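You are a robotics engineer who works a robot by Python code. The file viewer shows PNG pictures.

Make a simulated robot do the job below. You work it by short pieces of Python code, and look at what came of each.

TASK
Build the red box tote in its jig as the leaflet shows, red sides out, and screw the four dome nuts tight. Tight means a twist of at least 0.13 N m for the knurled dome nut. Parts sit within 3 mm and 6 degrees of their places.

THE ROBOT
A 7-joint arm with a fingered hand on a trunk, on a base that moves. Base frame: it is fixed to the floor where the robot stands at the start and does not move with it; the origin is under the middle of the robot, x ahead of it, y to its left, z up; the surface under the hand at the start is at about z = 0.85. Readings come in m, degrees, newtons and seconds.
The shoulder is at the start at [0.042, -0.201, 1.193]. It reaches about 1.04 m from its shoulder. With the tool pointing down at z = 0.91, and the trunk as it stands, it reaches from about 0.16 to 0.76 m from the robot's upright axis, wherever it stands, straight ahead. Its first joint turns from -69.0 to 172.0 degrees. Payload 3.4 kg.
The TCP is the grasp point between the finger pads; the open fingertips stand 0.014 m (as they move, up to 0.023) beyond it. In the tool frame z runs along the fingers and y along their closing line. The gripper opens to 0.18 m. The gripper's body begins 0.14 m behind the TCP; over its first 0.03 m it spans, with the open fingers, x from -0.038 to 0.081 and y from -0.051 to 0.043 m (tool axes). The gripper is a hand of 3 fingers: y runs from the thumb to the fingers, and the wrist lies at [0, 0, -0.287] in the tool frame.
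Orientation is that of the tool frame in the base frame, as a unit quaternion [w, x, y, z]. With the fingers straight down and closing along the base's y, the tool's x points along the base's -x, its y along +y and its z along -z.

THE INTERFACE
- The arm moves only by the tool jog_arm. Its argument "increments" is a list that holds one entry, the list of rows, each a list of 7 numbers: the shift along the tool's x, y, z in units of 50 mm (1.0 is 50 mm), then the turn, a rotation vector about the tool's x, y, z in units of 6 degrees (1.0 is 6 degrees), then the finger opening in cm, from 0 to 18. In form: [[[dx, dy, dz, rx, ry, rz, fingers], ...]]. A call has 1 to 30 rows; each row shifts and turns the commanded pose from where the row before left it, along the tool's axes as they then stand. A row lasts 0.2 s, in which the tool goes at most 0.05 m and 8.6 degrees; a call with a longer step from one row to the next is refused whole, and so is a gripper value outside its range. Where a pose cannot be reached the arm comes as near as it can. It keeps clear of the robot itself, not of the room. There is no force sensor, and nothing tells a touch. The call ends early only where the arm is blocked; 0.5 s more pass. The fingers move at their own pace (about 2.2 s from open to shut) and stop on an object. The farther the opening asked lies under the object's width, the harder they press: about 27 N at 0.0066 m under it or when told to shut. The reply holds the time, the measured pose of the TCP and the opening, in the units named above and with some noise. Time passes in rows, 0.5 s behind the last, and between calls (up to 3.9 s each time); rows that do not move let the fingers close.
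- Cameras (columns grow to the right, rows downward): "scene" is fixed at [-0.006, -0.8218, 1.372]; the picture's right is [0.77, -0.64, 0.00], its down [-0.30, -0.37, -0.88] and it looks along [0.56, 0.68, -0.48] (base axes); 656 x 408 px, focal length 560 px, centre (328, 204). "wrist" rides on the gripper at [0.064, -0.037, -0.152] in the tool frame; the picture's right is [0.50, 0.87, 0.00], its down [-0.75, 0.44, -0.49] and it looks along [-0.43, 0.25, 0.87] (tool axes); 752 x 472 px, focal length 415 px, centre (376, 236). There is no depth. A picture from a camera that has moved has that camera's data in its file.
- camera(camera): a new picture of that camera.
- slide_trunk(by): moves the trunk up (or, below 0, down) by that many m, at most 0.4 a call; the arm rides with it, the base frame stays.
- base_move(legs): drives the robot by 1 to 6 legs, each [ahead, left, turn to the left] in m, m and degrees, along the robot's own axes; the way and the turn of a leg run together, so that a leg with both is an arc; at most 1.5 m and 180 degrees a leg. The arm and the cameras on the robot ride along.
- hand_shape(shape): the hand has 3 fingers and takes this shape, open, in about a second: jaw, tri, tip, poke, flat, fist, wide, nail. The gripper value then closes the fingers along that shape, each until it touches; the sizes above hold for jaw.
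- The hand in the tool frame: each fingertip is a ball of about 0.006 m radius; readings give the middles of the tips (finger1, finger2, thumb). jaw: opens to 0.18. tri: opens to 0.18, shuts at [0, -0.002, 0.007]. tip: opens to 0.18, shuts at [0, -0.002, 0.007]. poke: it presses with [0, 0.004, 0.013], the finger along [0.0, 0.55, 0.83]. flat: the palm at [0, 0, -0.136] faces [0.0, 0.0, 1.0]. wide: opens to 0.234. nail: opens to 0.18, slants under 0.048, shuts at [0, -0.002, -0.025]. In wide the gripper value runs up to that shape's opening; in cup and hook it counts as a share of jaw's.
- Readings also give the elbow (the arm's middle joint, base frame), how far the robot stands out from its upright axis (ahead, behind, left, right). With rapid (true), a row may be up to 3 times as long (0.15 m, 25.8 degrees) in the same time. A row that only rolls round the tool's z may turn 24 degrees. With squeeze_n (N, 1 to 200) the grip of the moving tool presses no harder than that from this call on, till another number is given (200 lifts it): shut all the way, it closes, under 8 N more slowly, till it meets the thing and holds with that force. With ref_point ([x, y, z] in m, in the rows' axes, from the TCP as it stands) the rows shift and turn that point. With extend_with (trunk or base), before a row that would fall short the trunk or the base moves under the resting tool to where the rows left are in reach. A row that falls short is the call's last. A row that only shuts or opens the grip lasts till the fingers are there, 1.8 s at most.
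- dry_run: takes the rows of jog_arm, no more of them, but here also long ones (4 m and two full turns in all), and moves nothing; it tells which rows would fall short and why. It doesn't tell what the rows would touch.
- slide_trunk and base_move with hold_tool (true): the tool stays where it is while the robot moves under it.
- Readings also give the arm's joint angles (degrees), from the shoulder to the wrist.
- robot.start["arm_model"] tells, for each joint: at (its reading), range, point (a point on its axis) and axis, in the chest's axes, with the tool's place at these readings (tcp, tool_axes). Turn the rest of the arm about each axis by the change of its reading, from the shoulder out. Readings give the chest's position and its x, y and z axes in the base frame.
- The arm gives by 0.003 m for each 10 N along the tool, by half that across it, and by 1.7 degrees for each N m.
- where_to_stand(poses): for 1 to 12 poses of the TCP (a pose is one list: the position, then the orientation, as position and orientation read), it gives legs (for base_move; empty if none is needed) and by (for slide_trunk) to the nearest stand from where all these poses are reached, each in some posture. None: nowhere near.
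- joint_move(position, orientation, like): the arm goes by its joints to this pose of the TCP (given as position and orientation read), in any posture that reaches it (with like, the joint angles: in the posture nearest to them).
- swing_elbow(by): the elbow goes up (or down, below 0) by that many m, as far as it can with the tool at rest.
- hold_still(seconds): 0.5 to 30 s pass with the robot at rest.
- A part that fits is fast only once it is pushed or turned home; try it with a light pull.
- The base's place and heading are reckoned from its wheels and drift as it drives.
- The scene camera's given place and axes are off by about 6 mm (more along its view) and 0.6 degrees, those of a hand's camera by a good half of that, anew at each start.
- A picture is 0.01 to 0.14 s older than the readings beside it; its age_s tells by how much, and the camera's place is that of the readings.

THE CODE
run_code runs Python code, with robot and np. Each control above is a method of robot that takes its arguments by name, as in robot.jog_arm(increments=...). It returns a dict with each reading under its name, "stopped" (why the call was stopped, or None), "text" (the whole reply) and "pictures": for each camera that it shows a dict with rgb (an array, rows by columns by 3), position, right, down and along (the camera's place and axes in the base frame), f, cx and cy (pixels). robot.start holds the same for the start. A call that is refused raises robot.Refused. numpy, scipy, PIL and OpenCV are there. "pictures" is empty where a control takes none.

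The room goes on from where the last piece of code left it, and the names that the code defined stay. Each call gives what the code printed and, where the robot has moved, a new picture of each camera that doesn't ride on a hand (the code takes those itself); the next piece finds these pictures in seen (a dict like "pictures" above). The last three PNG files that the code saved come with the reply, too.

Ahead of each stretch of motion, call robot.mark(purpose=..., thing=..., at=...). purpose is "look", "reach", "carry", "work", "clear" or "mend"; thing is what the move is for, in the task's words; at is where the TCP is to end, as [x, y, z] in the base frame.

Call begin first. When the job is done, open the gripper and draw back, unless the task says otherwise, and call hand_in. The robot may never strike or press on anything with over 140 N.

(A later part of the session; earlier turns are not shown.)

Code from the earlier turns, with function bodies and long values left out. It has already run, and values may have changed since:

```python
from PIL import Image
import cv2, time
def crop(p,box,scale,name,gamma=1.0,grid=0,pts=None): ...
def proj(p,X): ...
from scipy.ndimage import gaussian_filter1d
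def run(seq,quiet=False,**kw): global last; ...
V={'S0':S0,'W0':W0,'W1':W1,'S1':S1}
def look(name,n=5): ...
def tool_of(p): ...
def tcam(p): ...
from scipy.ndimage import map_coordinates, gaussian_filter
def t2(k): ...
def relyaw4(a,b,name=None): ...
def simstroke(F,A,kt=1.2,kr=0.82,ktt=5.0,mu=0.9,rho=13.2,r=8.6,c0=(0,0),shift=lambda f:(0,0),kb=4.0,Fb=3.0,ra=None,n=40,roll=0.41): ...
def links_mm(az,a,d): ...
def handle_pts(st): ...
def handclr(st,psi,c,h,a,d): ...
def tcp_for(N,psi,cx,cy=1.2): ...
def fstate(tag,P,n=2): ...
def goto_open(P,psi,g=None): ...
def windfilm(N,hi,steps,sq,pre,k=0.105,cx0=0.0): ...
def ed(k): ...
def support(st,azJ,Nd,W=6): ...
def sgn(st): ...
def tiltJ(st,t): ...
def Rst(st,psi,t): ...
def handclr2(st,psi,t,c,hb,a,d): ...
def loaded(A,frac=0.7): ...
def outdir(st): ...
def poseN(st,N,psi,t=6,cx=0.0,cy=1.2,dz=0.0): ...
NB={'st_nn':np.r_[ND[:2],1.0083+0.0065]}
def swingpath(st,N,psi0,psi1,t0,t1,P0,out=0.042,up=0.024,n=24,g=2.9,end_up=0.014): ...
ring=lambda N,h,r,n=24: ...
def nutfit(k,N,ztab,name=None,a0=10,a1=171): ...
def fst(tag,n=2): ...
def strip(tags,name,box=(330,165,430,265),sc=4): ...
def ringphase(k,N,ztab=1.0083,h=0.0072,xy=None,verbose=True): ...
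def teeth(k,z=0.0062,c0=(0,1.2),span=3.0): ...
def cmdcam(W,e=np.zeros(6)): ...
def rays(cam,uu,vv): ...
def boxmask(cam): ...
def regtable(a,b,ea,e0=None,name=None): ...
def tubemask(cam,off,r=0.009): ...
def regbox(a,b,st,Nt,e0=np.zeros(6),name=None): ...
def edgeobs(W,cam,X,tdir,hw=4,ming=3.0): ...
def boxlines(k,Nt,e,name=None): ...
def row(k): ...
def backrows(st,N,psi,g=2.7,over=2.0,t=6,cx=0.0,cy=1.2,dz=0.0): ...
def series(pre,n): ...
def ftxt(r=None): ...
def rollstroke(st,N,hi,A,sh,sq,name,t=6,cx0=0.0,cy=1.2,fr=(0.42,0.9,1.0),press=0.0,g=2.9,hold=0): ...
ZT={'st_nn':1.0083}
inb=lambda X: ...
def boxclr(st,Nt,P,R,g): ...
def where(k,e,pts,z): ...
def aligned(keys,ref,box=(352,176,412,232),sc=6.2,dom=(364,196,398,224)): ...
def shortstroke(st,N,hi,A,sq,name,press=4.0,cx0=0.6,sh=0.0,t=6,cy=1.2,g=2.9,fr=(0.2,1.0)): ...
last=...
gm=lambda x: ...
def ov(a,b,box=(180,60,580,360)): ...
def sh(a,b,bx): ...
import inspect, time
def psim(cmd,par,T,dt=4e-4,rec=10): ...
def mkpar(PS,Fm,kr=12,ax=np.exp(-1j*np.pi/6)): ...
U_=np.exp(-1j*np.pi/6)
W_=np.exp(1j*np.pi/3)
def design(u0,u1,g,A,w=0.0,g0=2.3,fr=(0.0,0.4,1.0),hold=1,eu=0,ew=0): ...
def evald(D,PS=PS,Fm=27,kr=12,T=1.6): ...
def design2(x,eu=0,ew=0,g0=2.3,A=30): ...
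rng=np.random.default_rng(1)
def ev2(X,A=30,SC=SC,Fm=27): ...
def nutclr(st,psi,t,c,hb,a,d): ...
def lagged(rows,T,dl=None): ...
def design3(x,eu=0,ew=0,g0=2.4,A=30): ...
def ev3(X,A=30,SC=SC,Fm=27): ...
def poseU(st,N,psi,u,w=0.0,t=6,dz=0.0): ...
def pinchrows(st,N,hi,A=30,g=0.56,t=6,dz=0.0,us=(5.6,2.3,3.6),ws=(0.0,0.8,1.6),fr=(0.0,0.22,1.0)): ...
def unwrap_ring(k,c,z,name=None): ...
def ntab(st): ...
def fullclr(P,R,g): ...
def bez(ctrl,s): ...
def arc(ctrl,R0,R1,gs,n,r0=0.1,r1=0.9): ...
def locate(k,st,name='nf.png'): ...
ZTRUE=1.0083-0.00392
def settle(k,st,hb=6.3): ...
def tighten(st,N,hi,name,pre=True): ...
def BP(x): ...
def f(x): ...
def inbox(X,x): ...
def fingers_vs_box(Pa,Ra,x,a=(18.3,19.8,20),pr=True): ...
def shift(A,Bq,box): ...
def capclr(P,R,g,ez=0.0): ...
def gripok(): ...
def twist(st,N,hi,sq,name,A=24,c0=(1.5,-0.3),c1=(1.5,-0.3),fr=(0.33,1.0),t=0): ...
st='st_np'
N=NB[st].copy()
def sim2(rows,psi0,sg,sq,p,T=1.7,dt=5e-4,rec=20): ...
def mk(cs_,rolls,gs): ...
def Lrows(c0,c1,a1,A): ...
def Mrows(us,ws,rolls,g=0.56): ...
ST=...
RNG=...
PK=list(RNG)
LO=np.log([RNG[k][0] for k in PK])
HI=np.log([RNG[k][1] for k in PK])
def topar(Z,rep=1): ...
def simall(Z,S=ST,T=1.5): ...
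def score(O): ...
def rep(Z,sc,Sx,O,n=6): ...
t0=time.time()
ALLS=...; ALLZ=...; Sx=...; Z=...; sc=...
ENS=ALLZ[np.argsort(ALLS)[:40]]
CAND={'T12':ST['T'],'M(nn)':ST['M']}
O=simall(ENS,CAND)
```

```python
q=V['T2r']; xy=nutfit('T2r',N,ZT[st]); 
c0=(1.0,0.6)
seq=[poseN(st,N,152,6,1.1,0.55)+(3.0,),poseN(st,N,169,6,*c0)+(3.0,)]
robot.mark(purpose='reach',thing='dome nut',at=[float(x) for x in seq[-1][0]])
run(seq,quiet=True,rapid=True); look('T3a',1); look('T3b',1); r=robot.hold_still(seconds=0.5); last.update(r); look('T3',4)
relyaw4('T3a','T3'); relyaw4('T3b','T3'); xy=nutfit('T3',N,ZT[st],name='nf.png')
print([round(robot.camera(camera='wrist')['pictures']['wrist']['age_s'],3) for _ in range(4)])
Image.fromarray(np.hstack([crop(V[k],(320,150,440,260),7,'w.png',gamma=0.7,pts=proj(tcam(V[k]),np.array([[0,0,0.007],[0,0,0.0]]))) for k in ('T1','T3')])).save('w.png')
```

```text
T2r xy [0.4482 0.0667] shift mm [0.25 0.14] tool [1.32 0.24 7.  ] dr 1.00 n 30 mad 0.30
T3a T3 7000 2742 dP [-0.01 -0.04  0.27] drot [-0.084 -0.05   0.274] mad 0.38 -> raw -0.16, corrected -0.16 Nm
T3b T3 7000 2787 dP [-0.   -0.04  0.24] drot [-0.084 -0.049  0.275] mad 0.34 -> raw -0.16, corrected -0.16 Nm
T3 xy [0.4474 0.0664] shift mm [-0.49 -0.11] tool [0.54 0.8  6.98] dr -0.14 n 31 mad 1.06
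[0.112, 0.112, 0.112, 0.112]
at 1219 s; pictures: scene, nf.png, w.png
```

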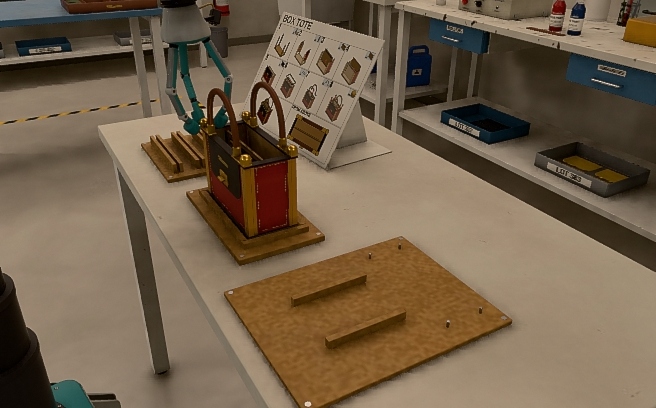

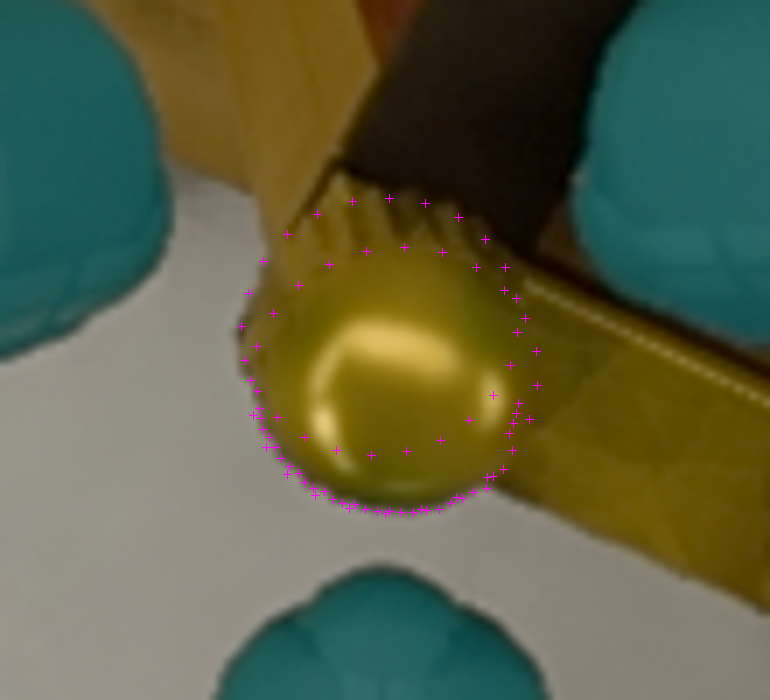

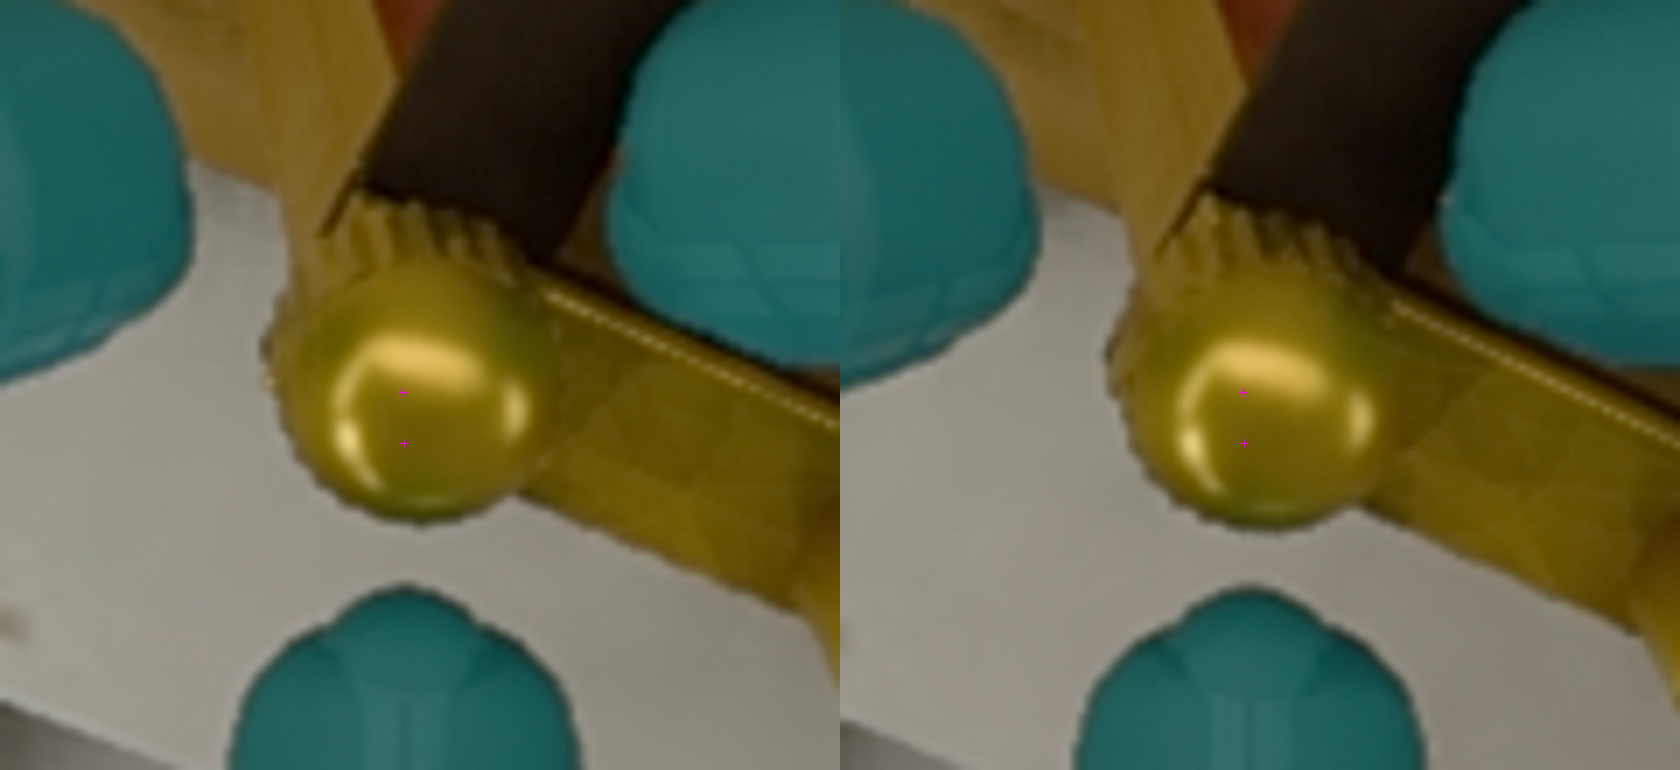

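```python
ST['I']=(Lrows(-0.2+0.7j,0+1.3j,16,36),254,(1,1),12)
def score(O):
    q=lambda x,m,s:np.minimum(((x-np.array(m))/s)**2,9).reshape(len(x),-1).sum(1); j=120; S={}
    far=lambda k:np.hypot(O[k][:,:,7],O[k][:,:,8])
    S['E']=q(O['E'][j,:,2:7],(12.2,12.4,11.1,-4.4,-3.9),1.1); S['K']=0.4*q(O['K'][j,:,2:7],(12.4,13.3,9.2,-4,-2.9),1.3)
    S['I']=0.5*q(O['I'][j,:,5:7],(-3.7,-4.8),1.0)+q(O['I'][j+20,:,0],0.07,0.035)
    S['L']=q(O['L'][j,:,2:7],(12.9,12.9,11.6,-2.2,-1.9),1.0)+q(O['L'][j,:,0],0.04,0.05); S['L1']=q(O['L'][-1,:,6],3.5,2.0)+q(O['L'][-1,:,0],0.03,0.035)
    S['T']=q(O['T'][j,:,2:7],(13.9,11.5,11,-3.8,-1.2),1.0)+q(O['T'][j,:,0],0.04,0.05)
    S['M']=q(O['M'][j,:,2:7],(15.3,8.8,12.3,-1.8,-3.8),1.2)+q(O['M'][j,:,0],0.12,0.08)
    for k in 'JPR': S[k]=np.clip((8-far(k)[j+5:j+40].max(0))*1.8,0,9)
    return sum(S.values()),S
RNG=dict(mu=(0.08,1.5),v0=(0.3,150),k0=(0.4,6),kr=(0.1,6),ct=(0.04,0.6),lev=(15,300),ta=(0.1,20),tl=(0.15,50),fs=(0.4,2),W=(2,10),kz=(0.8,3.3),tr=(0.05,0.5),nt=(1.01,3.0))
LO=np.log([RNG[k][0] for k in PK]); HI=np.log([RNG[k][1] for k in PK])
t0=time.time(); Z=rng.random((500,len(PK))); O=simall(Z,T=2.0); sc,Sx=score(O); ALLZ,ALLS=Z,sc; rep(Z,sc,Sx,O,5)
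for it in range(1):
    el=ALLZ[np.argsort(ALLS)[:30]]; Z=np.clip(el[rng.integers(len(el),size=450)]+rng.standard_normal((450,len(PK)))*0.12,0,1)
    O=simall(Z,T=2.0); sc,Sx=score(O); ALLZ=np.vstack([ALLZ,Z]); ALLS=np.r_[ALLS,sc]; print(it,round(time.time()-t0)); rep(Z,sc,Sx,O,5)
```

```text
44.8 mu 0.35 v0 3.03 k0 2.97 kr 1.85 ct 0.04 lev 32.55 ta 0.94 tl 2.46 fs 0.94 W 7.91 kz 1.56 tr 0.18 nt 2.25 | E3 K3 I2 L2 L15 T3 M6 J7 P4 R9 | T L 0.07 M 0.13
47.6 mu 0.30 v0 6.08 k0 2.98 kr 0.86 ct 0.05 lev 34.11 ta 0.26 tl 2.08 fs 0.92 W 6.74 kz 1.54 tr 0.15 nt 2.04 | E7 K4 I6 L7 L13 T3 M4 J0 P4 R9 | T L 0.05 M 0.08
50.2 mu 0.60 v0 1.17 k0 1.42 kr 4.81 ct 0.09 lev 144.79 ta 9.22 tl 16.33 fs 0.63 W 4.54 kz 2.53 tr 0.22 nt 1.97 | E1 K3 I0 L4 L19 T5 M2 J9 P6 R9 | T L 0.07 M 0.12
50.2 mu 1.30 v0 3.54 k0 1.92 kr 4.85 ct 0.07 lev 151.74 ta 2.22 tl 3.19 fs 0.52 W 4.63 kz 2.31 tr 0.38 nt 1.70 | E3 K4 I2 L3 L15 T3 M6 J9 P6 R9 | T L 0.07 M 0.13
50.3 mu 0.34 v0 1.43 k0 1.39 kr 1.70 ct 0.06 lev 34.71 ta 0.38 tl 7.23 fs 0.40 W 7.27 kz 2.28 tr 0.15 nt 1.30 | E7 K3 I6 L2 L15 T4 M1 J7 P6 R9 | T L 0.04 M 0.06
0 42
36.0 mu 0.27 v0 1.81 k0 2.21 kr 0.49 ct 0.06 lev 28.31 ta 20.00 tl 3.21 fs 0.85 W 10.00 kz 0.99 tr 0.15 nt 2.38 | E2 K3 I1 L2 L17 T4 M3 J0 P5 R9 | T L 0.05 M 0.04
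38.9 mu 0.26 v0 10.08 k0 2.02 kr 2.80 ct 0.36 lev 36.78 ta 0.21 tl 25.70 fs 1.51 W 6.48 kz 0.84 tr 0.50 nt 2.55 | E1 K4 I4 L7 L14 T1 M9 J0 P0 R9 | T L 0.03 M 0.03
40.9 mu 0.35 v0 5.23 k0 3.01 kr 0.37 ct 0.04 lev 42.68 ta 6.92 tl 0.94 fs 1.13 W 10.00 kz 1.16 tr 0.17 nt 2.74 | E2 K4 I4 L3 L19 T3 M3 J0 P5 R9 | T L 0.06 M 0.03
41.7 mu 0.27 v0 9.99 k0 1.71 kr 2.45 ct 0.14 lev 31.13 ta 0.34 tl 9.99 fs 1.08 W 8.16 kz 1.11 tr 0.48 nt 2.31 | E1 K4 I3 L3 L15 T1 M4 J6 P5 R9 | T L 0.03 M 0.02
41.8 mu 0.28 v0 5.84 k0 1.84 kr 1.11 ct 0.21 lev 50.95 ta 0.34 tl 19.06 fs 1.06 W 7.36 kz 1.02 tr 0.46 nt 2.60 | E2 K4 I2 L4 L15 T2 M9 J0 P7 R9 | T L 0.05 M 0.02
at 1219 s; pictures: none, as the robot has not moved
```

```python
t0=time.time()
for it in range(2):
    el=ALLZ[np.argsort(ALLS)[:20]]; Z=np.clip(el[rng.integers(len(el),size=450)]+rng.standard_normal((450,len(PK)))*(0.09,0.06)[it],0,1)
    O=simall(Z,T=2.0); sc,Sx=score(O); ALLZ=np.vstack([ALLZ,Z]); ALLS=np.r_[ALLS,sc]; print(it,round(time.time()-t0)); rep(Z,sc,Sx,O,6)
```

```text
0 19
33.6 mu 0.26 v0 12.54 k0 2.12 kr 1.92 ct 0.18 lev 39.82 ta 0.48 tl 8.35 fs 1.28 W 8.16 kz 1.12 tr 0.50 nt 2.52 | E2 K4 I3 L5 L13 T1 M6 J0 P0 R9 | T L 0.04 M 0.04
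36.0 mu 0.25 v0 14.15 k0 1.40 kr 0.74 ct 0.06 lev 57.09 ta 8.78 tl 1.55 fs 0.80 W 7.51 kz 0.83 tr 0.12 nt 2.06 | E1 K4 I5 L3 L14 T1 M3 J0 P5 R9 | T L 0.02 M 0.03
36.1 mu 0.32 v0 7.03 k0 2.13 kr 0.51 ct 0.06 lev 31.42 ta 0.42 tl 2.05 fs 0.79 W 7.89 kz 1.88 tr 0.18 nt 2.29 | E3 K4 I3 L2 L15 T3 M2 J0 P5 R9 | T L 0.04 M 0.03
36.4 mu 0.28 v0 4.68 k0 1.69 kr 1.38 ct 0.09 lev 33.97 ta 0.31 tl 11.61 fs 0.95 W 7.04 kz 0.94 tr 0.50 nt 2.08 | E1 K3 I2 L3 L17 T3 M3 J0 P5 R9 | T L 0.05 M 0.02
36.6 mu 0.31 v0 2.24 k0 2.58 kr 0.45 ct 0.05 lev 23.99 ta 20.00 tl 2.83 fs 0.78 W 9.36 kz 1.15 tr 0.16 nt 2.48 | E3 K3 I3 L2 L15 T3 M2 J0 P6 R9 | T L 0.06 M 0.06
36.9 mu 0.24 v0 1.10 k0 1.82 kr 0.65 ct 0.08 lev 24.18 ta 11.46 tl 4.37 fs 0.74 W 7.22 kz 0.98 tr 0.19 nt 2.50 | E1 K3 I1 L3 L17 T3 M2 J1 P6 R9 | T L 0.04 M 0.04
1 40
32.0 mu 0.23 v0 0.65 k0 2.03 kr 0.70 ct 0.08 lev 24.93 ta 6.30 tl 8.66 fs 0.84 W 7.34 kz 0.88 tr 0.20 nt 2.45 | E2 K3 I1 L4 L15 T2 M6 J0 P0 R9 | T L 0.05 M 0.03
33.8 mu 0.26 v0 4.94 k0 2.04 kr 1.55 ct 0.08 lev 27.06 ta 0.35 tl 6.91 fs 0.86 W 7.29 kz 0.95 tr 0.47 nt 2.20 | E2 K3 I2 L3 L14 T2 M5 J3 P0 R9 | T L 0.04 M 0.03
34.2 mu 0.29 v0 13.16 k0 2.80 kr 2.01 ct 0.13 lev 17.62 ta 0.24 tl 14.97 fs 1.32 W 5.71 kz 0.87 tr 0.47 nt 2.47 | E3 K4 I3 L6 L13 T1 M5 J0 P0 R9 | T L 0.05 M 0.01
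34.2 mu 0.29 v0 6.70 k0 1.99 kr 1.78 ct 0.08 lev 34.76 ta 0.33 tl 11.12 fs 0.99 W 6.70 kz 0.93 tr 0.50 nt 2.07 | E2 K4 I2 L2 L15 T2 M3 J0 P5 R9 | T L 0.05 M 0.03
34.3 mu 0.31 v0 9.69 k0 1.58 kr 1.15 ct 0.09 lev 45.89 ta 0.18 tl 8.46 fs 0.93 W 5.88 kz 0.93 tr 0.43 nt 2.03 | E2 K4 I3 L3 L14 T2 M3 J0 P5 R9 | T L 0.04 M 0.01
34.5 mu 0.25 v0 9.71 k0 2.04 kr 0.65 ct 0.05 lev 18.40 ta 0.88 tl 4.48 fs 0.90 W 6.80 kz 2.52 tr 0.30 nt 2.33 | E2 K4 I3 L2 L15 T2 M4 J0 P4 R9 | T L 0.03 M 0.00
at 1219 s; pictures: none, as the robot has not moved
```

```python
RNG1=dict(RNG); Z1,S1=ALLZ.copy(),ALLS.copy(); LO1,HI1=LO.copy(),HI.copy()
RNG=dict(RNG1); RNG['mu']=(0.8,1.2); RNG['v0']=(8,200); RNG['ct']=(0.04,1.5)
LO=np.log([RNG[k][0] for k in PK]); HI=np.log([RNG[k][1] for k in PK])
t0=time.time(); Z=rng.random((450,len(PK))); O=simall(Z,T=2.0); sc,Sx=score(O); ALLZ,ALLS=Z,sc; rep(Z,sc,Sx,O,4)
el=ALLZ[np.argsort(ALLS)[:25]]; Z=np.clip(el[rng.integers(len(el),size=450)]+rng.standard_normal((450,len(PK)))*0.12,0,1)
O=simall(Z,T=2.0); sc,Sx=score(O); ALLZ=np.vstack([ALLZ,Z]); ALLS=np.r_[ALLS,sc]; print(round(time.time()-t0)); rep(Z,sc,Sx,O,4)
```

```text
45.2 mu 0.97 v0 13.20 k0 2.08 kr 0.61 ct 0.09 lev 54.40 ta 2.31 tl 3.58 fs 0.98 W 6.47 kz 2.54 tr 0.07 nt 2.74 | E2 K4 I3 L7 L13 T2 M3 J8 P5 R9 | T L 0.05 M 0.04
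45.6 mu 0.92 v0 12.05 k0 0.72 kr 2.39 ct 0.06 lev 269.85 ta 0.18 tl 3.83 fs 0.43 W 8.18 kz 2.56 tr 0.08 nt 1.48 | E3 K4 I4 L3 L14 T2 M4 J8 P5 R9 | T L 0.01 M 0.04
46.7 mu 0.92 v0 11.73 k0 1.39 kr 1.00 ct 0.05 lev 28.55 ta 6.90 tl 3.12 fs 0.77 W 2.91 kz 1.99 tr 0.29 nt 1.29 | E1 K4 I3 L6 L15 T1 M8 J8 P1 R9 | T L 0.03 M 0.06
47.4 mu 1.00 v0 9.79 k0 0.62 kr 3.27 ct 0.17 lev 63.24 ta 0.22 tl 39.40 fs 0.66 W 5.07 kz 2.78 tr 0.31 nt 2.98 | E1 K4 I4 L6 L16 T2 M3 J8 P6 R9 | T L 0.01 M 0.01
42
41.4 mu 0.97 v0 13.31 k0 1.42 kr 1.73 ct 0.06 lev 60.10 ta 0.31 tl 35.73 fs 0.86 W 6.01 kz 3.30 tr 0.25 nt 2.45 | E2 K4 I3 L5 L13 T1 M3 J8 P4 R9 | T L 0.04 M 0.04
41.9 mu 0.95 v0 13.64 k0 1.82 kr 0.71 ct 0.09 lev 82.65 ta 0.87 tl 9.01 fs 1.07 W 9.25 kz 2.88 tr 0.05 nt 2.57 | E2 K4 I2 L6 L13 T1 M3 J8 P4 R9 | T L 0.05 M 0.04
42.4 mu 0.83 v0 15.77 k0 1.30 kr 0.84 ct 0.05 lev 100.97 ta 2.41 tl 11.05 fs 0.92 W 7.80 kz 1.53 tr 0.34 nt 1.48 | E1 K4 I4 L5 L12 T1 M8 J8 P1 R9 | T L 0.03 M 0.07
43.0 mu 0.99 v0 14.07 k0 1.78 kr 2.87 ct 0.04 lev 121.35 ta 1.82 tl 20.09 fs 1.69 W 8.98 kz 1.18 tr 0.45 nt 1.26 | E0 K4 I3 L6 L13 T0 M10 J8 P0 R9 | T L 0.05 M 0.11
at 1219 s; pictures: none, as the robot has not moved
```

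```python
t0=time.time()
for it in range(2):
    el=ALLZ[np.argsort(ALLS)[:15]]; Z=np.clip(el[rng.integers(len(el),size=450)]+rng.standard_normal((450,len(PK)))*(0.09,0.06)[it],0,1)
    O=simall(Z,T=2.0); sc,Sx=score(O); ALLZ=np.vstack([ALLZ,Z]); ALLS=np.r_[ALLS,sc]; print(it,round(time.time()-t0)); rep(Z,sc,Sx,O,5)
i=np.argmin(sc)
for k in O: print(k,'peak %.3f'%O[k][:,i,0].max(),O[k][120,i].round(2),O[k][-1,i,2:].round(1))
```

```text
0 20
40.7 mu 0.93 v0 13.29 k0 1.35 kr 0.84 ct 0.06 lev 34.18 ta 0.17 tl 40.70 fs 0.85 W 7.67 kz 3.30 tr 0.27 nt 2.27 | E1 K4 I3 L5 L13 T1 M4 J7 P4 R9 | T L 0.04 M 0.00
41.1 mu 0.95 v0 14.80 k0 1.02 kr 1.81 ct 0.08 lev 79.28 ta 0.25 tl 40.38 fs 0.76 W 7.10 kz 3.30 tr 0.24 nt 2.70 | E1 K4 I4 L5 L13 T1 M3 J8 P5 R9 | T L 0.02 M 0.02
41.1 mu 1.05 v0 12.27 k0 1.48 kr 1.14 ct 0.04 lev 62.61 ta 0.31 tl 50.00 fs 0.92 W 7.45 kz 3.30 tr 0.19 nt 2.75 | E1 K4 I2 L5 L13 T1 M5 J8 P3 R9 | T L 0.05 M 0.04
41.3 mu 0.85 v0 15.08 k0 1.13 kr 0.57 ct 0.04 lev 66.18 ta 1.73 tl 11.78 fs 0.80 W 6.83 kz 1.70 tr 0.43 nt 1.47 | E1 K4 I4 L5 L13 T1 M7 J8 P1 R9 | T L 0.03 M 0.05
41.4 mu 1.20 v0 11.90 k0 1.19 kr 0.69 ct 0.04 lev 149.47 ta 0.46 tl 2.57 fs 0.77 W 8.18 kz 0.80 tr 0.42 nt 2.75 | E1 K4 I3 L4 L14 T1 M2 J8 P5 R9 | T L 0.03 M 0.02
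1 41
40.0 mu 0.95 v0 14.54 k0 1.19 kr 0.49 ct 0.05 lev 44.04 ta 0.11 tl 50.00 fs 0.87 W 8.46 kz 3.30 tr 0.31 nt 2.23 | E1 K4 I3 L5 L13 T1 M4 J7 P4 R9 | T L 0.03 M -0.01
40.1 mu 1.19 v0 16.02 k0 1.29 kr 0.90 ct 0.05 lev 109.21 ta 0.48 tl 8.68 fs 1.01 W 9.95 kz 0.89 tr 0.50 nt 2.39 | E1 K4 I4 L5 L12 T1 M3 J7 P5 R9 | T L 0.03 M 0.02
40.3 mu 1.15 v0 14.41 k0 1.27 kr 0.73 ct 0.04 lev 101.21 ta 0.56 tl 4.25 fs 0.92 W 10.00 kz 0.95 tr 0.42 nt 2.34 | E1 K4 I4 L5 L13 T1 M3 J7 P5 R9 | T L 0.03 M 0.02
40.5 mu 0.83 v0 14.42 k0 1.37 kr 0.55 ct 0.06 lev 101.25 ta 1.51 tl 34.89 fs 0.99 W 9.32 kz 1.54 tr 0.38 nt 2.01 | E1 K4 I3 L6 L12 T1 M3 J8 P5 R9 | T L 0.04 M 0.02
40.5 mu 0.95 v0 13.08 k0 1.23 kr 1.93 ct 0.04 lev 98.60 ta 0.51 tl 32.89 fs 0.89 W 5.84 kz 3.30 tr 0.32 nt 2.89 | E1 K4 I3 L5 L13 T1 M3 J8 P5 R9 | T L 0.04 M 0.04
E peak 0.078 [ 0.03  0.14 12.32 12.74 11.62 -4.33 -3.36  0.25  1.05] [11.  14.1 11.1 -4.3 -2.3 -0.9  1.5]
J peak 0.063 [ 0.03  0.2  14.6   9.89 10.41 -7.55 -5.61  3.85  1.61] [14.2 10.5  9.9 -7.7 -3.1  3.7  2.2]
K peak 0.044 [ 0.02  0.62 14.74 11.69 10.45 -2.73 -0.68  1.95  1.95] [14.1 11.8  9.6 -3.6  1.3  1.5  2.9]
L peak 0.065 [ 0.03  0.61 14.52 11.89 10.89 -3.08 -1.39  1.8   1.63] [13.8 12.5 10.7 -3.   0.6  1.   1.9]
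M peak 0.053 [-0.01  0.49 16.14  7.98 11.86 -1.86 -3.42  4.68 -0.45] [16.8  6.8 11.4 -0.5 -4.2  5.9 -0.6]
P peak 0.044 [-0.    0.63 16.31  7.74 11.83 -1.95 -3.41  4.93 -0.52] [18.2  6.2  9.9 -0.4 -5.2  7.1  0.2]
R peak 0.071 [ 0.04  0.58 14.83  9.75 12.68 -1.66 -3.24  2.81 -0.42] [13.7 10.5 13.2 -0.2 -2.5  1.8 -0.7]
T peak 0.060 [ 0.03  0.32 14.3  11.43 11.7  -3.42 -1.58  1.89  0.82] [13.7 12.2 11.5 -2.7 -0.1  1.1  1.1]
I peak 0.076 [ 0.03  0.1  12.24 12.92 11.22 -4.46 -3.99  0.19  1.45] [10.6 14.3 11.  -4.8 -2.6 -1.   1.7]
at 1219 s; pictures: none, as the robot has not moved
```

```python
def P_(**kw):
    b=dict(mu=1.0,v0=14,k0=1.3,kr=1.0,ct=0.06,lev=150,ta=2,tl=20,fs=1.0,W=7,kz=2,tr=0.25,nt=2.5); b.update(kw); return b
EN=[P_(),P_(ta=0.4,fs=0.85),P_(v0=25,k0=1.15,W=5),P_(mu=0.6,v0=8,k0=1.5,ta=0.8),P_(v0=8,ta=10,fs=1.15,W=5,kz=1),P_(mu=0.28,v0=5,k0=1.8,lev=40,kz=1)]
def simE(rowsL,sqL,psi0,sg,EN=EN,T=1.7):
    n=len(rowsL); m=len(EN); p={k:np.tile([e[k] for e in EN],n).astype(float) for k in PK}
    o=sim2(np.repeat(np.array(rowsL),m,0),np.full(n*m,psi0*1.0),np.tile(np.array(sg,float),(n*m,1)),np.repeat(np.array(sqL,float),m),p,T=T); return o.reshape(len(o),n,m,-1)
def pin(x,A=25.7):
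    c0,c1,c2=x[1]+1j*x[2],x[3]+1j*x[4],x[5]+1j*x[6]; return mk([c0,c0,c0,c0,c1,c2],[0,0,0,0,A,2*A],[2.2,0,0,0,0,0])
m=np.array([5,1,0,4,0,7,0.]); sd=np.array([2,2,1.5,2,1.5,2.5,2]); t0=time.time()
for it in range(9):
    X=m+sd*rng.standard_normal((70,7)); X[0]=m; X[:,0]=np.clip(X[:,0],1.5,27)
    o=simE([pin(x) for x in X],X[:,0],195,(1,-1),T=1.4); pk=gaussian_filter1d(o[...,0],3,axis=0).max(0); bx=o[:125,...,1].max(0)
    sc=pk[:,:5].mean(1)+0.5*pk[:,:5].min(1)-0.004*np.minimum(bx,12).mean(1); b=np.argsort(-sc)[:10]
    print(it,X[b[0]].round(1),'peak',pk[b[0]].round(2),'box',bx[b[0]].round(1)); m=X[b].mean(0); sd=0.55*sd+0.6*X[b].std(0)
print(m.round(2),sd.round(2),time.time()-t0)
o=simE([pin(m)],[m[0]],195,(1,-1),T=2.4); print(o[60:240:10,0,0].round(2)); print(o[120,0].round(2)); print(o[-1,0].round(1))
```

```text
0 [7.6 2.3 0.4 0.6 1.3 1.9 0.1] peak [0.14 0.13 0.09 0.11 0.17 0.06] box [2.9 2.6 2.6 1.8 4.1 0.8]
1 [ 9.   1.1 -0.5  5.5 -0.7  0.2 -3.3] peak [0.17 0.16 0.12 0.14 0.19 0.07] box [2.8 2.7 2.2 0.8 4.1 3.7]
2 [ 8.8  1.3 -1.3  7.5 -0.4  2.3 -6.4] peak [0.18 0.16 0.12 0.15 0.2  0.05] box [1.9 1.8 1.8 3.1 3.1 4.6]
3 [10.3  1.3 -0.1  7.1 -2.3 -0.2 -7.3] peak [0.2  0.19 0.15 0.17 0.2  0.05] box [3.5 3.4 3.1 2.2 5.2 9. ]
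4 [ 9.2  0.7 -0.4  6.1 -0.7 -2.1 -9.8] peak [0.22 0.2  0.16 0.14 0.23 0.06] box [4.1 3.8 3.7 2.7 6.5 7.5]
5 [11.   1.7  2.1 10.3  2.9 -6.2 -8.9] peak [0.24 0.24 0.19 0.2  0.2  0.07] box [ 8.4  8.1  7.9  8.8 10.9 12. ]
6 [11.9  0.6  1.5 11.8 -6.3 -9.2 -9.2] peak [0.28 0.26 0.22 0.15 0.23 0.06] box [ 8.9  8.7  7.9  4.3 11.5 19.4]
7 [14.1  1.4  1.1  7.3 -1.4 -9.3 -9.7] peak [0.26 0.26 0.21 0.21 0.2  0.1 ] box [10.  10.   9.3  7.4 12.4  4.8]
8 [ 16.8   0.9  -0.4   4.4  -2.1 -11.5 -11.7] peak [0.29 0.28 0.23 0.2  0.21 0.09] box [10.9 10.8 10.   7.9 13.5  5.3]
[ 13.83   1.4    1.15   8.09  -1.76  -9.59 -10.84] [1.58 0.48 1.28 3.09 3.05 2.38 1.53] 24.049006462097168
[[  0.02   0.24  14.93  11.11  11.31  -0.95  -0.13   2.16   1.06]
 [  0.04   0.92  15.57   9.82  11.65  -3.19  -1.14   3.44   0.41]
 [  0.09   1.24  15.9    8.27  12.13  -5.96  -2.2    4.74  -0.59]
 [  0.19   5.27  14.91   6.55  13.94  -9.25  -1.96   5.3   -2.89]
 [  0.27   9.43  13.21   4.81  16.79 -12.26  -0.76   5.24  -5.93]
 [  0.27   9.93  12.22   4.51  18.33 -12.59  -0.21   4.57  -7.15]
 [  0.25   9.06  11.59   5.12  18.89 -11.38  -0.14   3.56  -7.25]
 [  0.23   8.14  10.83   5.89  19.27  -9.9   -0.1    2.39  -7.24]
 [  0.2    7.18   9.91   6.66  19.57  -8.35  -0.05   1.12  -7.28]
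 [  0.16   6.21   8.84   7.39  19.76  -6.75  -0.03  -0.21  -7.34]
 [  0.12   5.26   7.67   7.99  19.81  -5.19  -0.06  -1.55  -7.44]
 [  0.09   4.37   6.47   8.4   19.73  -3.75  -0.17  -2.83  -7.55]
 [  0.06   3.59   5.28   8.56  19.54  -2.49  -0.38  -4.03  -7.67]
 [  0.06   2.86   4.11   8.1   19.23  -1.44  -0.93  -5.21  -7.79]
 [  0.05   1.81   1.44   2.44  17.07   0.18  -2.    -8.5   -7.64]
 [  0.01   3.68  -1.55  -3.65   5.73  -0.33  -0.34 -12.74  -8.55]
 [  0.01   1.54  -2.    -5.34   1.1   -1.02  -0.08 -11.19 -10.05]
 [  0.01   0.44  -1.83  -6.2   -0.41  -1.08  -0.05 -10.32 -10.79]]
[[  0.25   9.06  11.59   5.12  18.89 -11.38  -0.14   3.56  -7.25]
 [  0.2    9.21  11.19   4.38  20.64 -10.15   0.9    3.37  -8.8 ]
 [  0.17   7.34  10.08   7.07  19.38  -8.38   0.67   1.23  -7.11]
 [  0.02   2.24   1.83   4.99  15.76  -0.35  -1.63  -9.75  -7.51]
 [  0.21  12.28  13.35   4.82  15.63 -12.46  -2.83   5.39  -4.83]
 [ -0.     0.07  -0.32  -2.3   -1.34  -0.05  -0.08  -9.61 -10.68]]
[[  0.    0.4  -2.1  -6.8  -1.2  -0.7  -0.1 -10.3 -11. ]
 [  0.    0.3 -12.  -12.   18.6   8.1  -0.  -10.  -10.8]
 [  0.    0.6  -3.   -8.3  -4.5   0.5  -0.  -10.4 -11.5]
 [  0.    5.4  -8.7 -12.  -12.    0.5  -0.  -14.3 -14.9]
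 [  0.1   7.3   8.6  10.   16.8  -6.2  -1.8  -1.6  -4.4]
 [  0.    0.7  -3.3 -11.3 -10.8   0.6  -0.  -10.7 -11.6]]
at 1219 s; pictures: none, as the robot has not moved
```

```python
EN=[P_(),P_(ta=0.4,fs=0.85),P_(v0=25,k0=1.15,W=5),P_(mu=0.6,v0=8,k0=1.5,ta=0.8),P_(v0=8,ta=10,fs=1.15,W=5,kz=1),P_(mu=0.28,v0=5,k0=1.8,lev=40,kz=1)]
def evalpin(X,psi0=195,sg=(1,-1),T=1.5,fn=pin):
    o=simE([fn(x) for x in X],X[:,0],psi0,sg,T=T); pk=gaussian_filter1d(o[...,0],4,axis=0).max(0); bx=o[:135,...,1].max(0); cc=np.hypot(o[135,...,7],o[135,...,8]); am=o[135,...,2:5].min(-1)
    return o,pk,bx,cc,am
res=[]
for m0 in ([8,1,0,6,-1,5,-4.],):
    m=np.array(m0); sd=np.array([2,2,1.5,2,2,2.5,2.5]); t0=time.time()
    for it in range(12):
        X=m+sd*rng.standard_normal((70,7)); X[0]=m; X[:,0]=np.clip(X[:,0],1.5,27)
        o,pk,bx,cc,am=evalpin(X); sc=np.minimum(pk[:,:5],0.22).mean(1)+0.7*pk[:,:5].min(1)-0.003*np.minimum(bx,12).mean(1)-0.012*np.clip(bx-4.5,0,8).mean(1)-0.015*np.clip(cc-8.5,0,5).mean(1)-0.006*np.clip(2.5-am,0,8).mean(1); b=np.argsort(-sc)[:10]
        print(it,X[b[0]].round(1),'peak',pk[b[0]].round(2),'box',bx[b[0]].round(1),'%.3f'%sc[b[0]]); m=X[b].mean(0); sd=0.55*sd+0.6*X[b].std(0)
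print(m.round(2),sd.round(2),time.time()-t0)
o=simE([pin(m)],[m[0]],195,(1,-1),T=2.4); print(o[60:200:10,0,0].round(2)); print(o[120,0].round(2)); print(o[-1,0].round(1))
```

```text
0 [ 8.9  1.5 -0.4  4.4 -2.   2.8 -7.1] peak [0.16 0.15 0.11 0.15 0.19 0.06] box [2.2 2.  2.  2.6 3.6 4. ] 0.212
1 [10.2  1.  -1.4  4.9  0.6 -0.9 -5.6] peak [0.18 0.17 0.13 0.13 0.2  0.07] box [3.2 3.1 2.6 1.2 4.7 2.5] 0.241
2 [13.3  1.6  0.3  6.1  1.4 -1.3 -7.9] peak [0.19 0.19 0.15 0.21 0.17 0.09] box [4.7 4.5 4.3 4.5 6.5 3.9] 0.266
3 [ 11.5   1.3   2.    6.5  -1.2  -2.3 -10.3] peak [0.22 0.22 0.17 0.17 0.19 0.08] box [5.7 5.4 5.7 4.8 8.5 7. ] 0.273
4 [11.8  1.4  0.3  6.9  1.9 -3.2 -8.2] peak [0.22 0.21 0.16 0.18 0.2  0.08] box [5.5 5.4 4.9 3.7 7.5 4.2] 0.278
5 [11.1  1.4  1.7  8.8 -0.7 -1.6 -9.5] peak [0.22 0.21 0.17 0.17 0.19 0.08] box [5.2 5.  5.1 4.3 7.6 6.1] 0.277
6 [ 11.6   1.4   0.2   4.9   1.3  -3.5 -10.1] peak [0.23 0.22 0.17 0.17 0.21 0.08] box [5.5 5.3 4.9 3.9 8.  4.2] 0.286
7 [ 12.    1.1   0.7   6.9  -0.   -2.7 -10.1] peak [0.22 0.22 0.17 0.17 0.2  0.08] box [5.2 5.  4.8 4.  7.7 4.6] 0.287
8 [ 12.2   1.4   0.5   7.2   0.7  -3.  -11.2] peak [0.23 0.22 0.18 0.18 0.2  0.08] box [5.7 5.5 5.3 4.2 8.3 5.7] 0.291
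9 [ 12.5   1.2   0.5   7.4   0.6  -2.5 -10.2] peak [0.22 0.22 0.17 0.18 0.2  0.09] box [5.2 5.  4.8 4.1 7.6 4.7] 0.288
10 [ 12.2   1.1   0.8   7.5   0.3  -2.6 -10.2] peak [0.22 0.22 0.17 0.17 0.2  0.08] box [5.3 5.1 5.  4.2 7.8 5.2] 0.286
11 [ 12.9   1.1   0.5   8.2  -0.1  -2.8 -10.8] peak [0.23 0.22 0.18 0.18 0.2  0.09] box [5.5 5.3 5.1 4.4 8.  5.5] 0.290
[ 12.64   1.02   0.32   8.23   1.24  -2.62 -10.58] [0.58 0.22 0.64 1.31 1.86 0.66 0.81] 31.994123220443726
[[  0.02   0.32  14.19  11.34  12.12  -0.59  -0.52   1.66   0.36]
 [  0.06   1.41  15.13  10.37  11.88  -2.22  -2.05   2.82   0.38]
 [  0.09   1.38  15.78   9.03  11.9   -4.54  -3.51   4.08  -0.03]
 [  0.17   2.54  15.17   7.28  13.34  -7.65  -3.51   4.81  -1.92]
 [  0.23   4.97  13.85   5.79  15.56 -10.24  -2.59   4.82  -4.3 ]
 [  0.22   5.06  13.     5.74  16.67 -10.39  -2.04   4.18  -5.14]
 [  0.19   4.54  12.39   6.51  17.01  -9.24  -1.81   3.2   -5.08]
 [  0.15   4.19  11.72   7.28  17.27  -8.03  -1.61   2.18  -5.05]
 [  0.11   3.72  10.96   7.59  17.86  -7.23  -1.22   1.37  -5.49]
 [  0.09   3.32  10.28   7.85  18.25  -6.32  -1.04   0.62  -5.8 ]
 [  0.07   2.96   9.63   7.99  18.57  -5.42  -0.99  -0.03  -6.09]
 [  0.06   2.63   8.99   7.97  18.87  -4.56  -1.03  -0.59  -6.4 ]
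 [  0.04   2.34   8.37   7.82  19.14  -3.74  -1.15  -1.07  -6.7 ]
 [  0.03   2.08   7.75   7.54  19.4   -2.99  -1.33  -1.48  -7.  ]]
[[  0.19   4.54  12.39   6.51  17.01  -9.24  -1.81   3.2   -5.08]
 [  0.17   4.1   12.24   6.29  17.95  -8.51  -0.97   3.05  -5.88]
 [  0.09   3.91  11.1    7.76  17.74  -7.04  -0.96   1.44  -5.38]
 [  0.08   3.16  10.13   7.7   18.6   -3.85  -0.58   0.72  -6.16]
 [  0.19   7.41  13.76   5.52  14.91 -10.82  -4.19   4.94  -3.72]
 [  0.04   3.85   8.39   7.44  18.58   1.16  -0.76   0.98  -6.19]]
[[  0.    1.6   4.8   4.7  20.1  -0.   -2.7  -3.2  -8. ]
 [  0.    0.9   1.4  -3.2  22.    1.8  -2.4  -3.6  -9.9]
 [  0.   11.4  -1.4  -5.1   3.5   0.4  -0.2 -13.2  -5.7]
 [  0.    2.9   0.9  -8.7  19.9   3.7  -0.9  -5.2  -8.4]
 [  0.1   4.9  10.    8.8  16.9  -6.5  -2.4  -0.1  -4.4]
 [  0.   10.5  -1.3  -6.7  -0.7  -0.3  -0.1 -12.6  -6.3]]
at 1219 s; pictures: none, as the robot has not moved
```

```python
def unwrap2(k,Nt,h=0.0084,r0=0.0070,r1=0.0104):
    W=V[k]; tc=tcam(W); P,R=W['cmd']; tb=np.radians(np.arange(0,360,0.25)); rows=[]
    for r in np.arange(r0,r1,0.00003):
        U=proj(tc,(Nt+np.c_[r*np.cos(tb),r*np.sin(tb),h+0*tb]-P)@R); rows.append(np.stack([map_coordinates(W['rgb'][...,j],[U[:,1]-.5,U[:,0]-.5],order=3) for j in range(3)],-1))
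    a=(255*np.clip(np.array(rows)/200,0,1)**0.7).astype(np.uint8).copy()
    for x in range(0,1440,60): a[:8,x]=(255,0,255)
    cv2.putText(a,k,(4,24),0,0.6,(255,255,255),2); return a
def ntfit(k,st_):
    ez=(tool_of(V[k])[0]-V[k]['cmd'][0])[2]; z=ZTRUE-ez; xy=nutfit(k,NB[st_],z); return np.r_[xy,z]
ims=[unwrap2(k,ntfit(k,s_)) for k,s_ in (('P0b','st_pn'),('R0','st_pn'),('T1','st_np'),('T3','st_np'),('T2r','st_np'))]
Image.fromarray(np.vstack(ims)).save('w.png')
Image.fromarray(np.hstack([crop(V[k],(345,160,415,235),9,'a.png',gamma=0.6) for k in ('P0b','R0','R1r')])).save('a.png')
print(robot.camera(camera='wrist')['text'])
```

```text
P0b xy [ 0.4949 -0.1378] shift mm [ 1.07 -0.61] tool [ 5.64 -3.58  9.64] dr 0.83 n 33 mad 0.43
R0 xy [ 0.4938 -0.1372] shift mm [-0. -0.] tool [ 1.65 -0.68  6.2 ] dr 0.66 n 33 mad 0.42
T1 xy [0.4474 0.0665] shift mm [-0.51 -0.03] tool [1.01 0.38 7.  ] dr 0.09 n 30 mad 0.90
T3 xy [0.4474 0.0663] shift mm [-0.51 -0.2 ] tool [0.52 0.88 7.21] dr 0.03 n 32 mad 1.13
T2r xy [0.4485 0.0667] shift mm [0.55 0.16] tool [1.62 0.07 6.31] dr 0.98 n 30 mad 0.29
taken
at 1219 s; pictures: w.png, a.png
```

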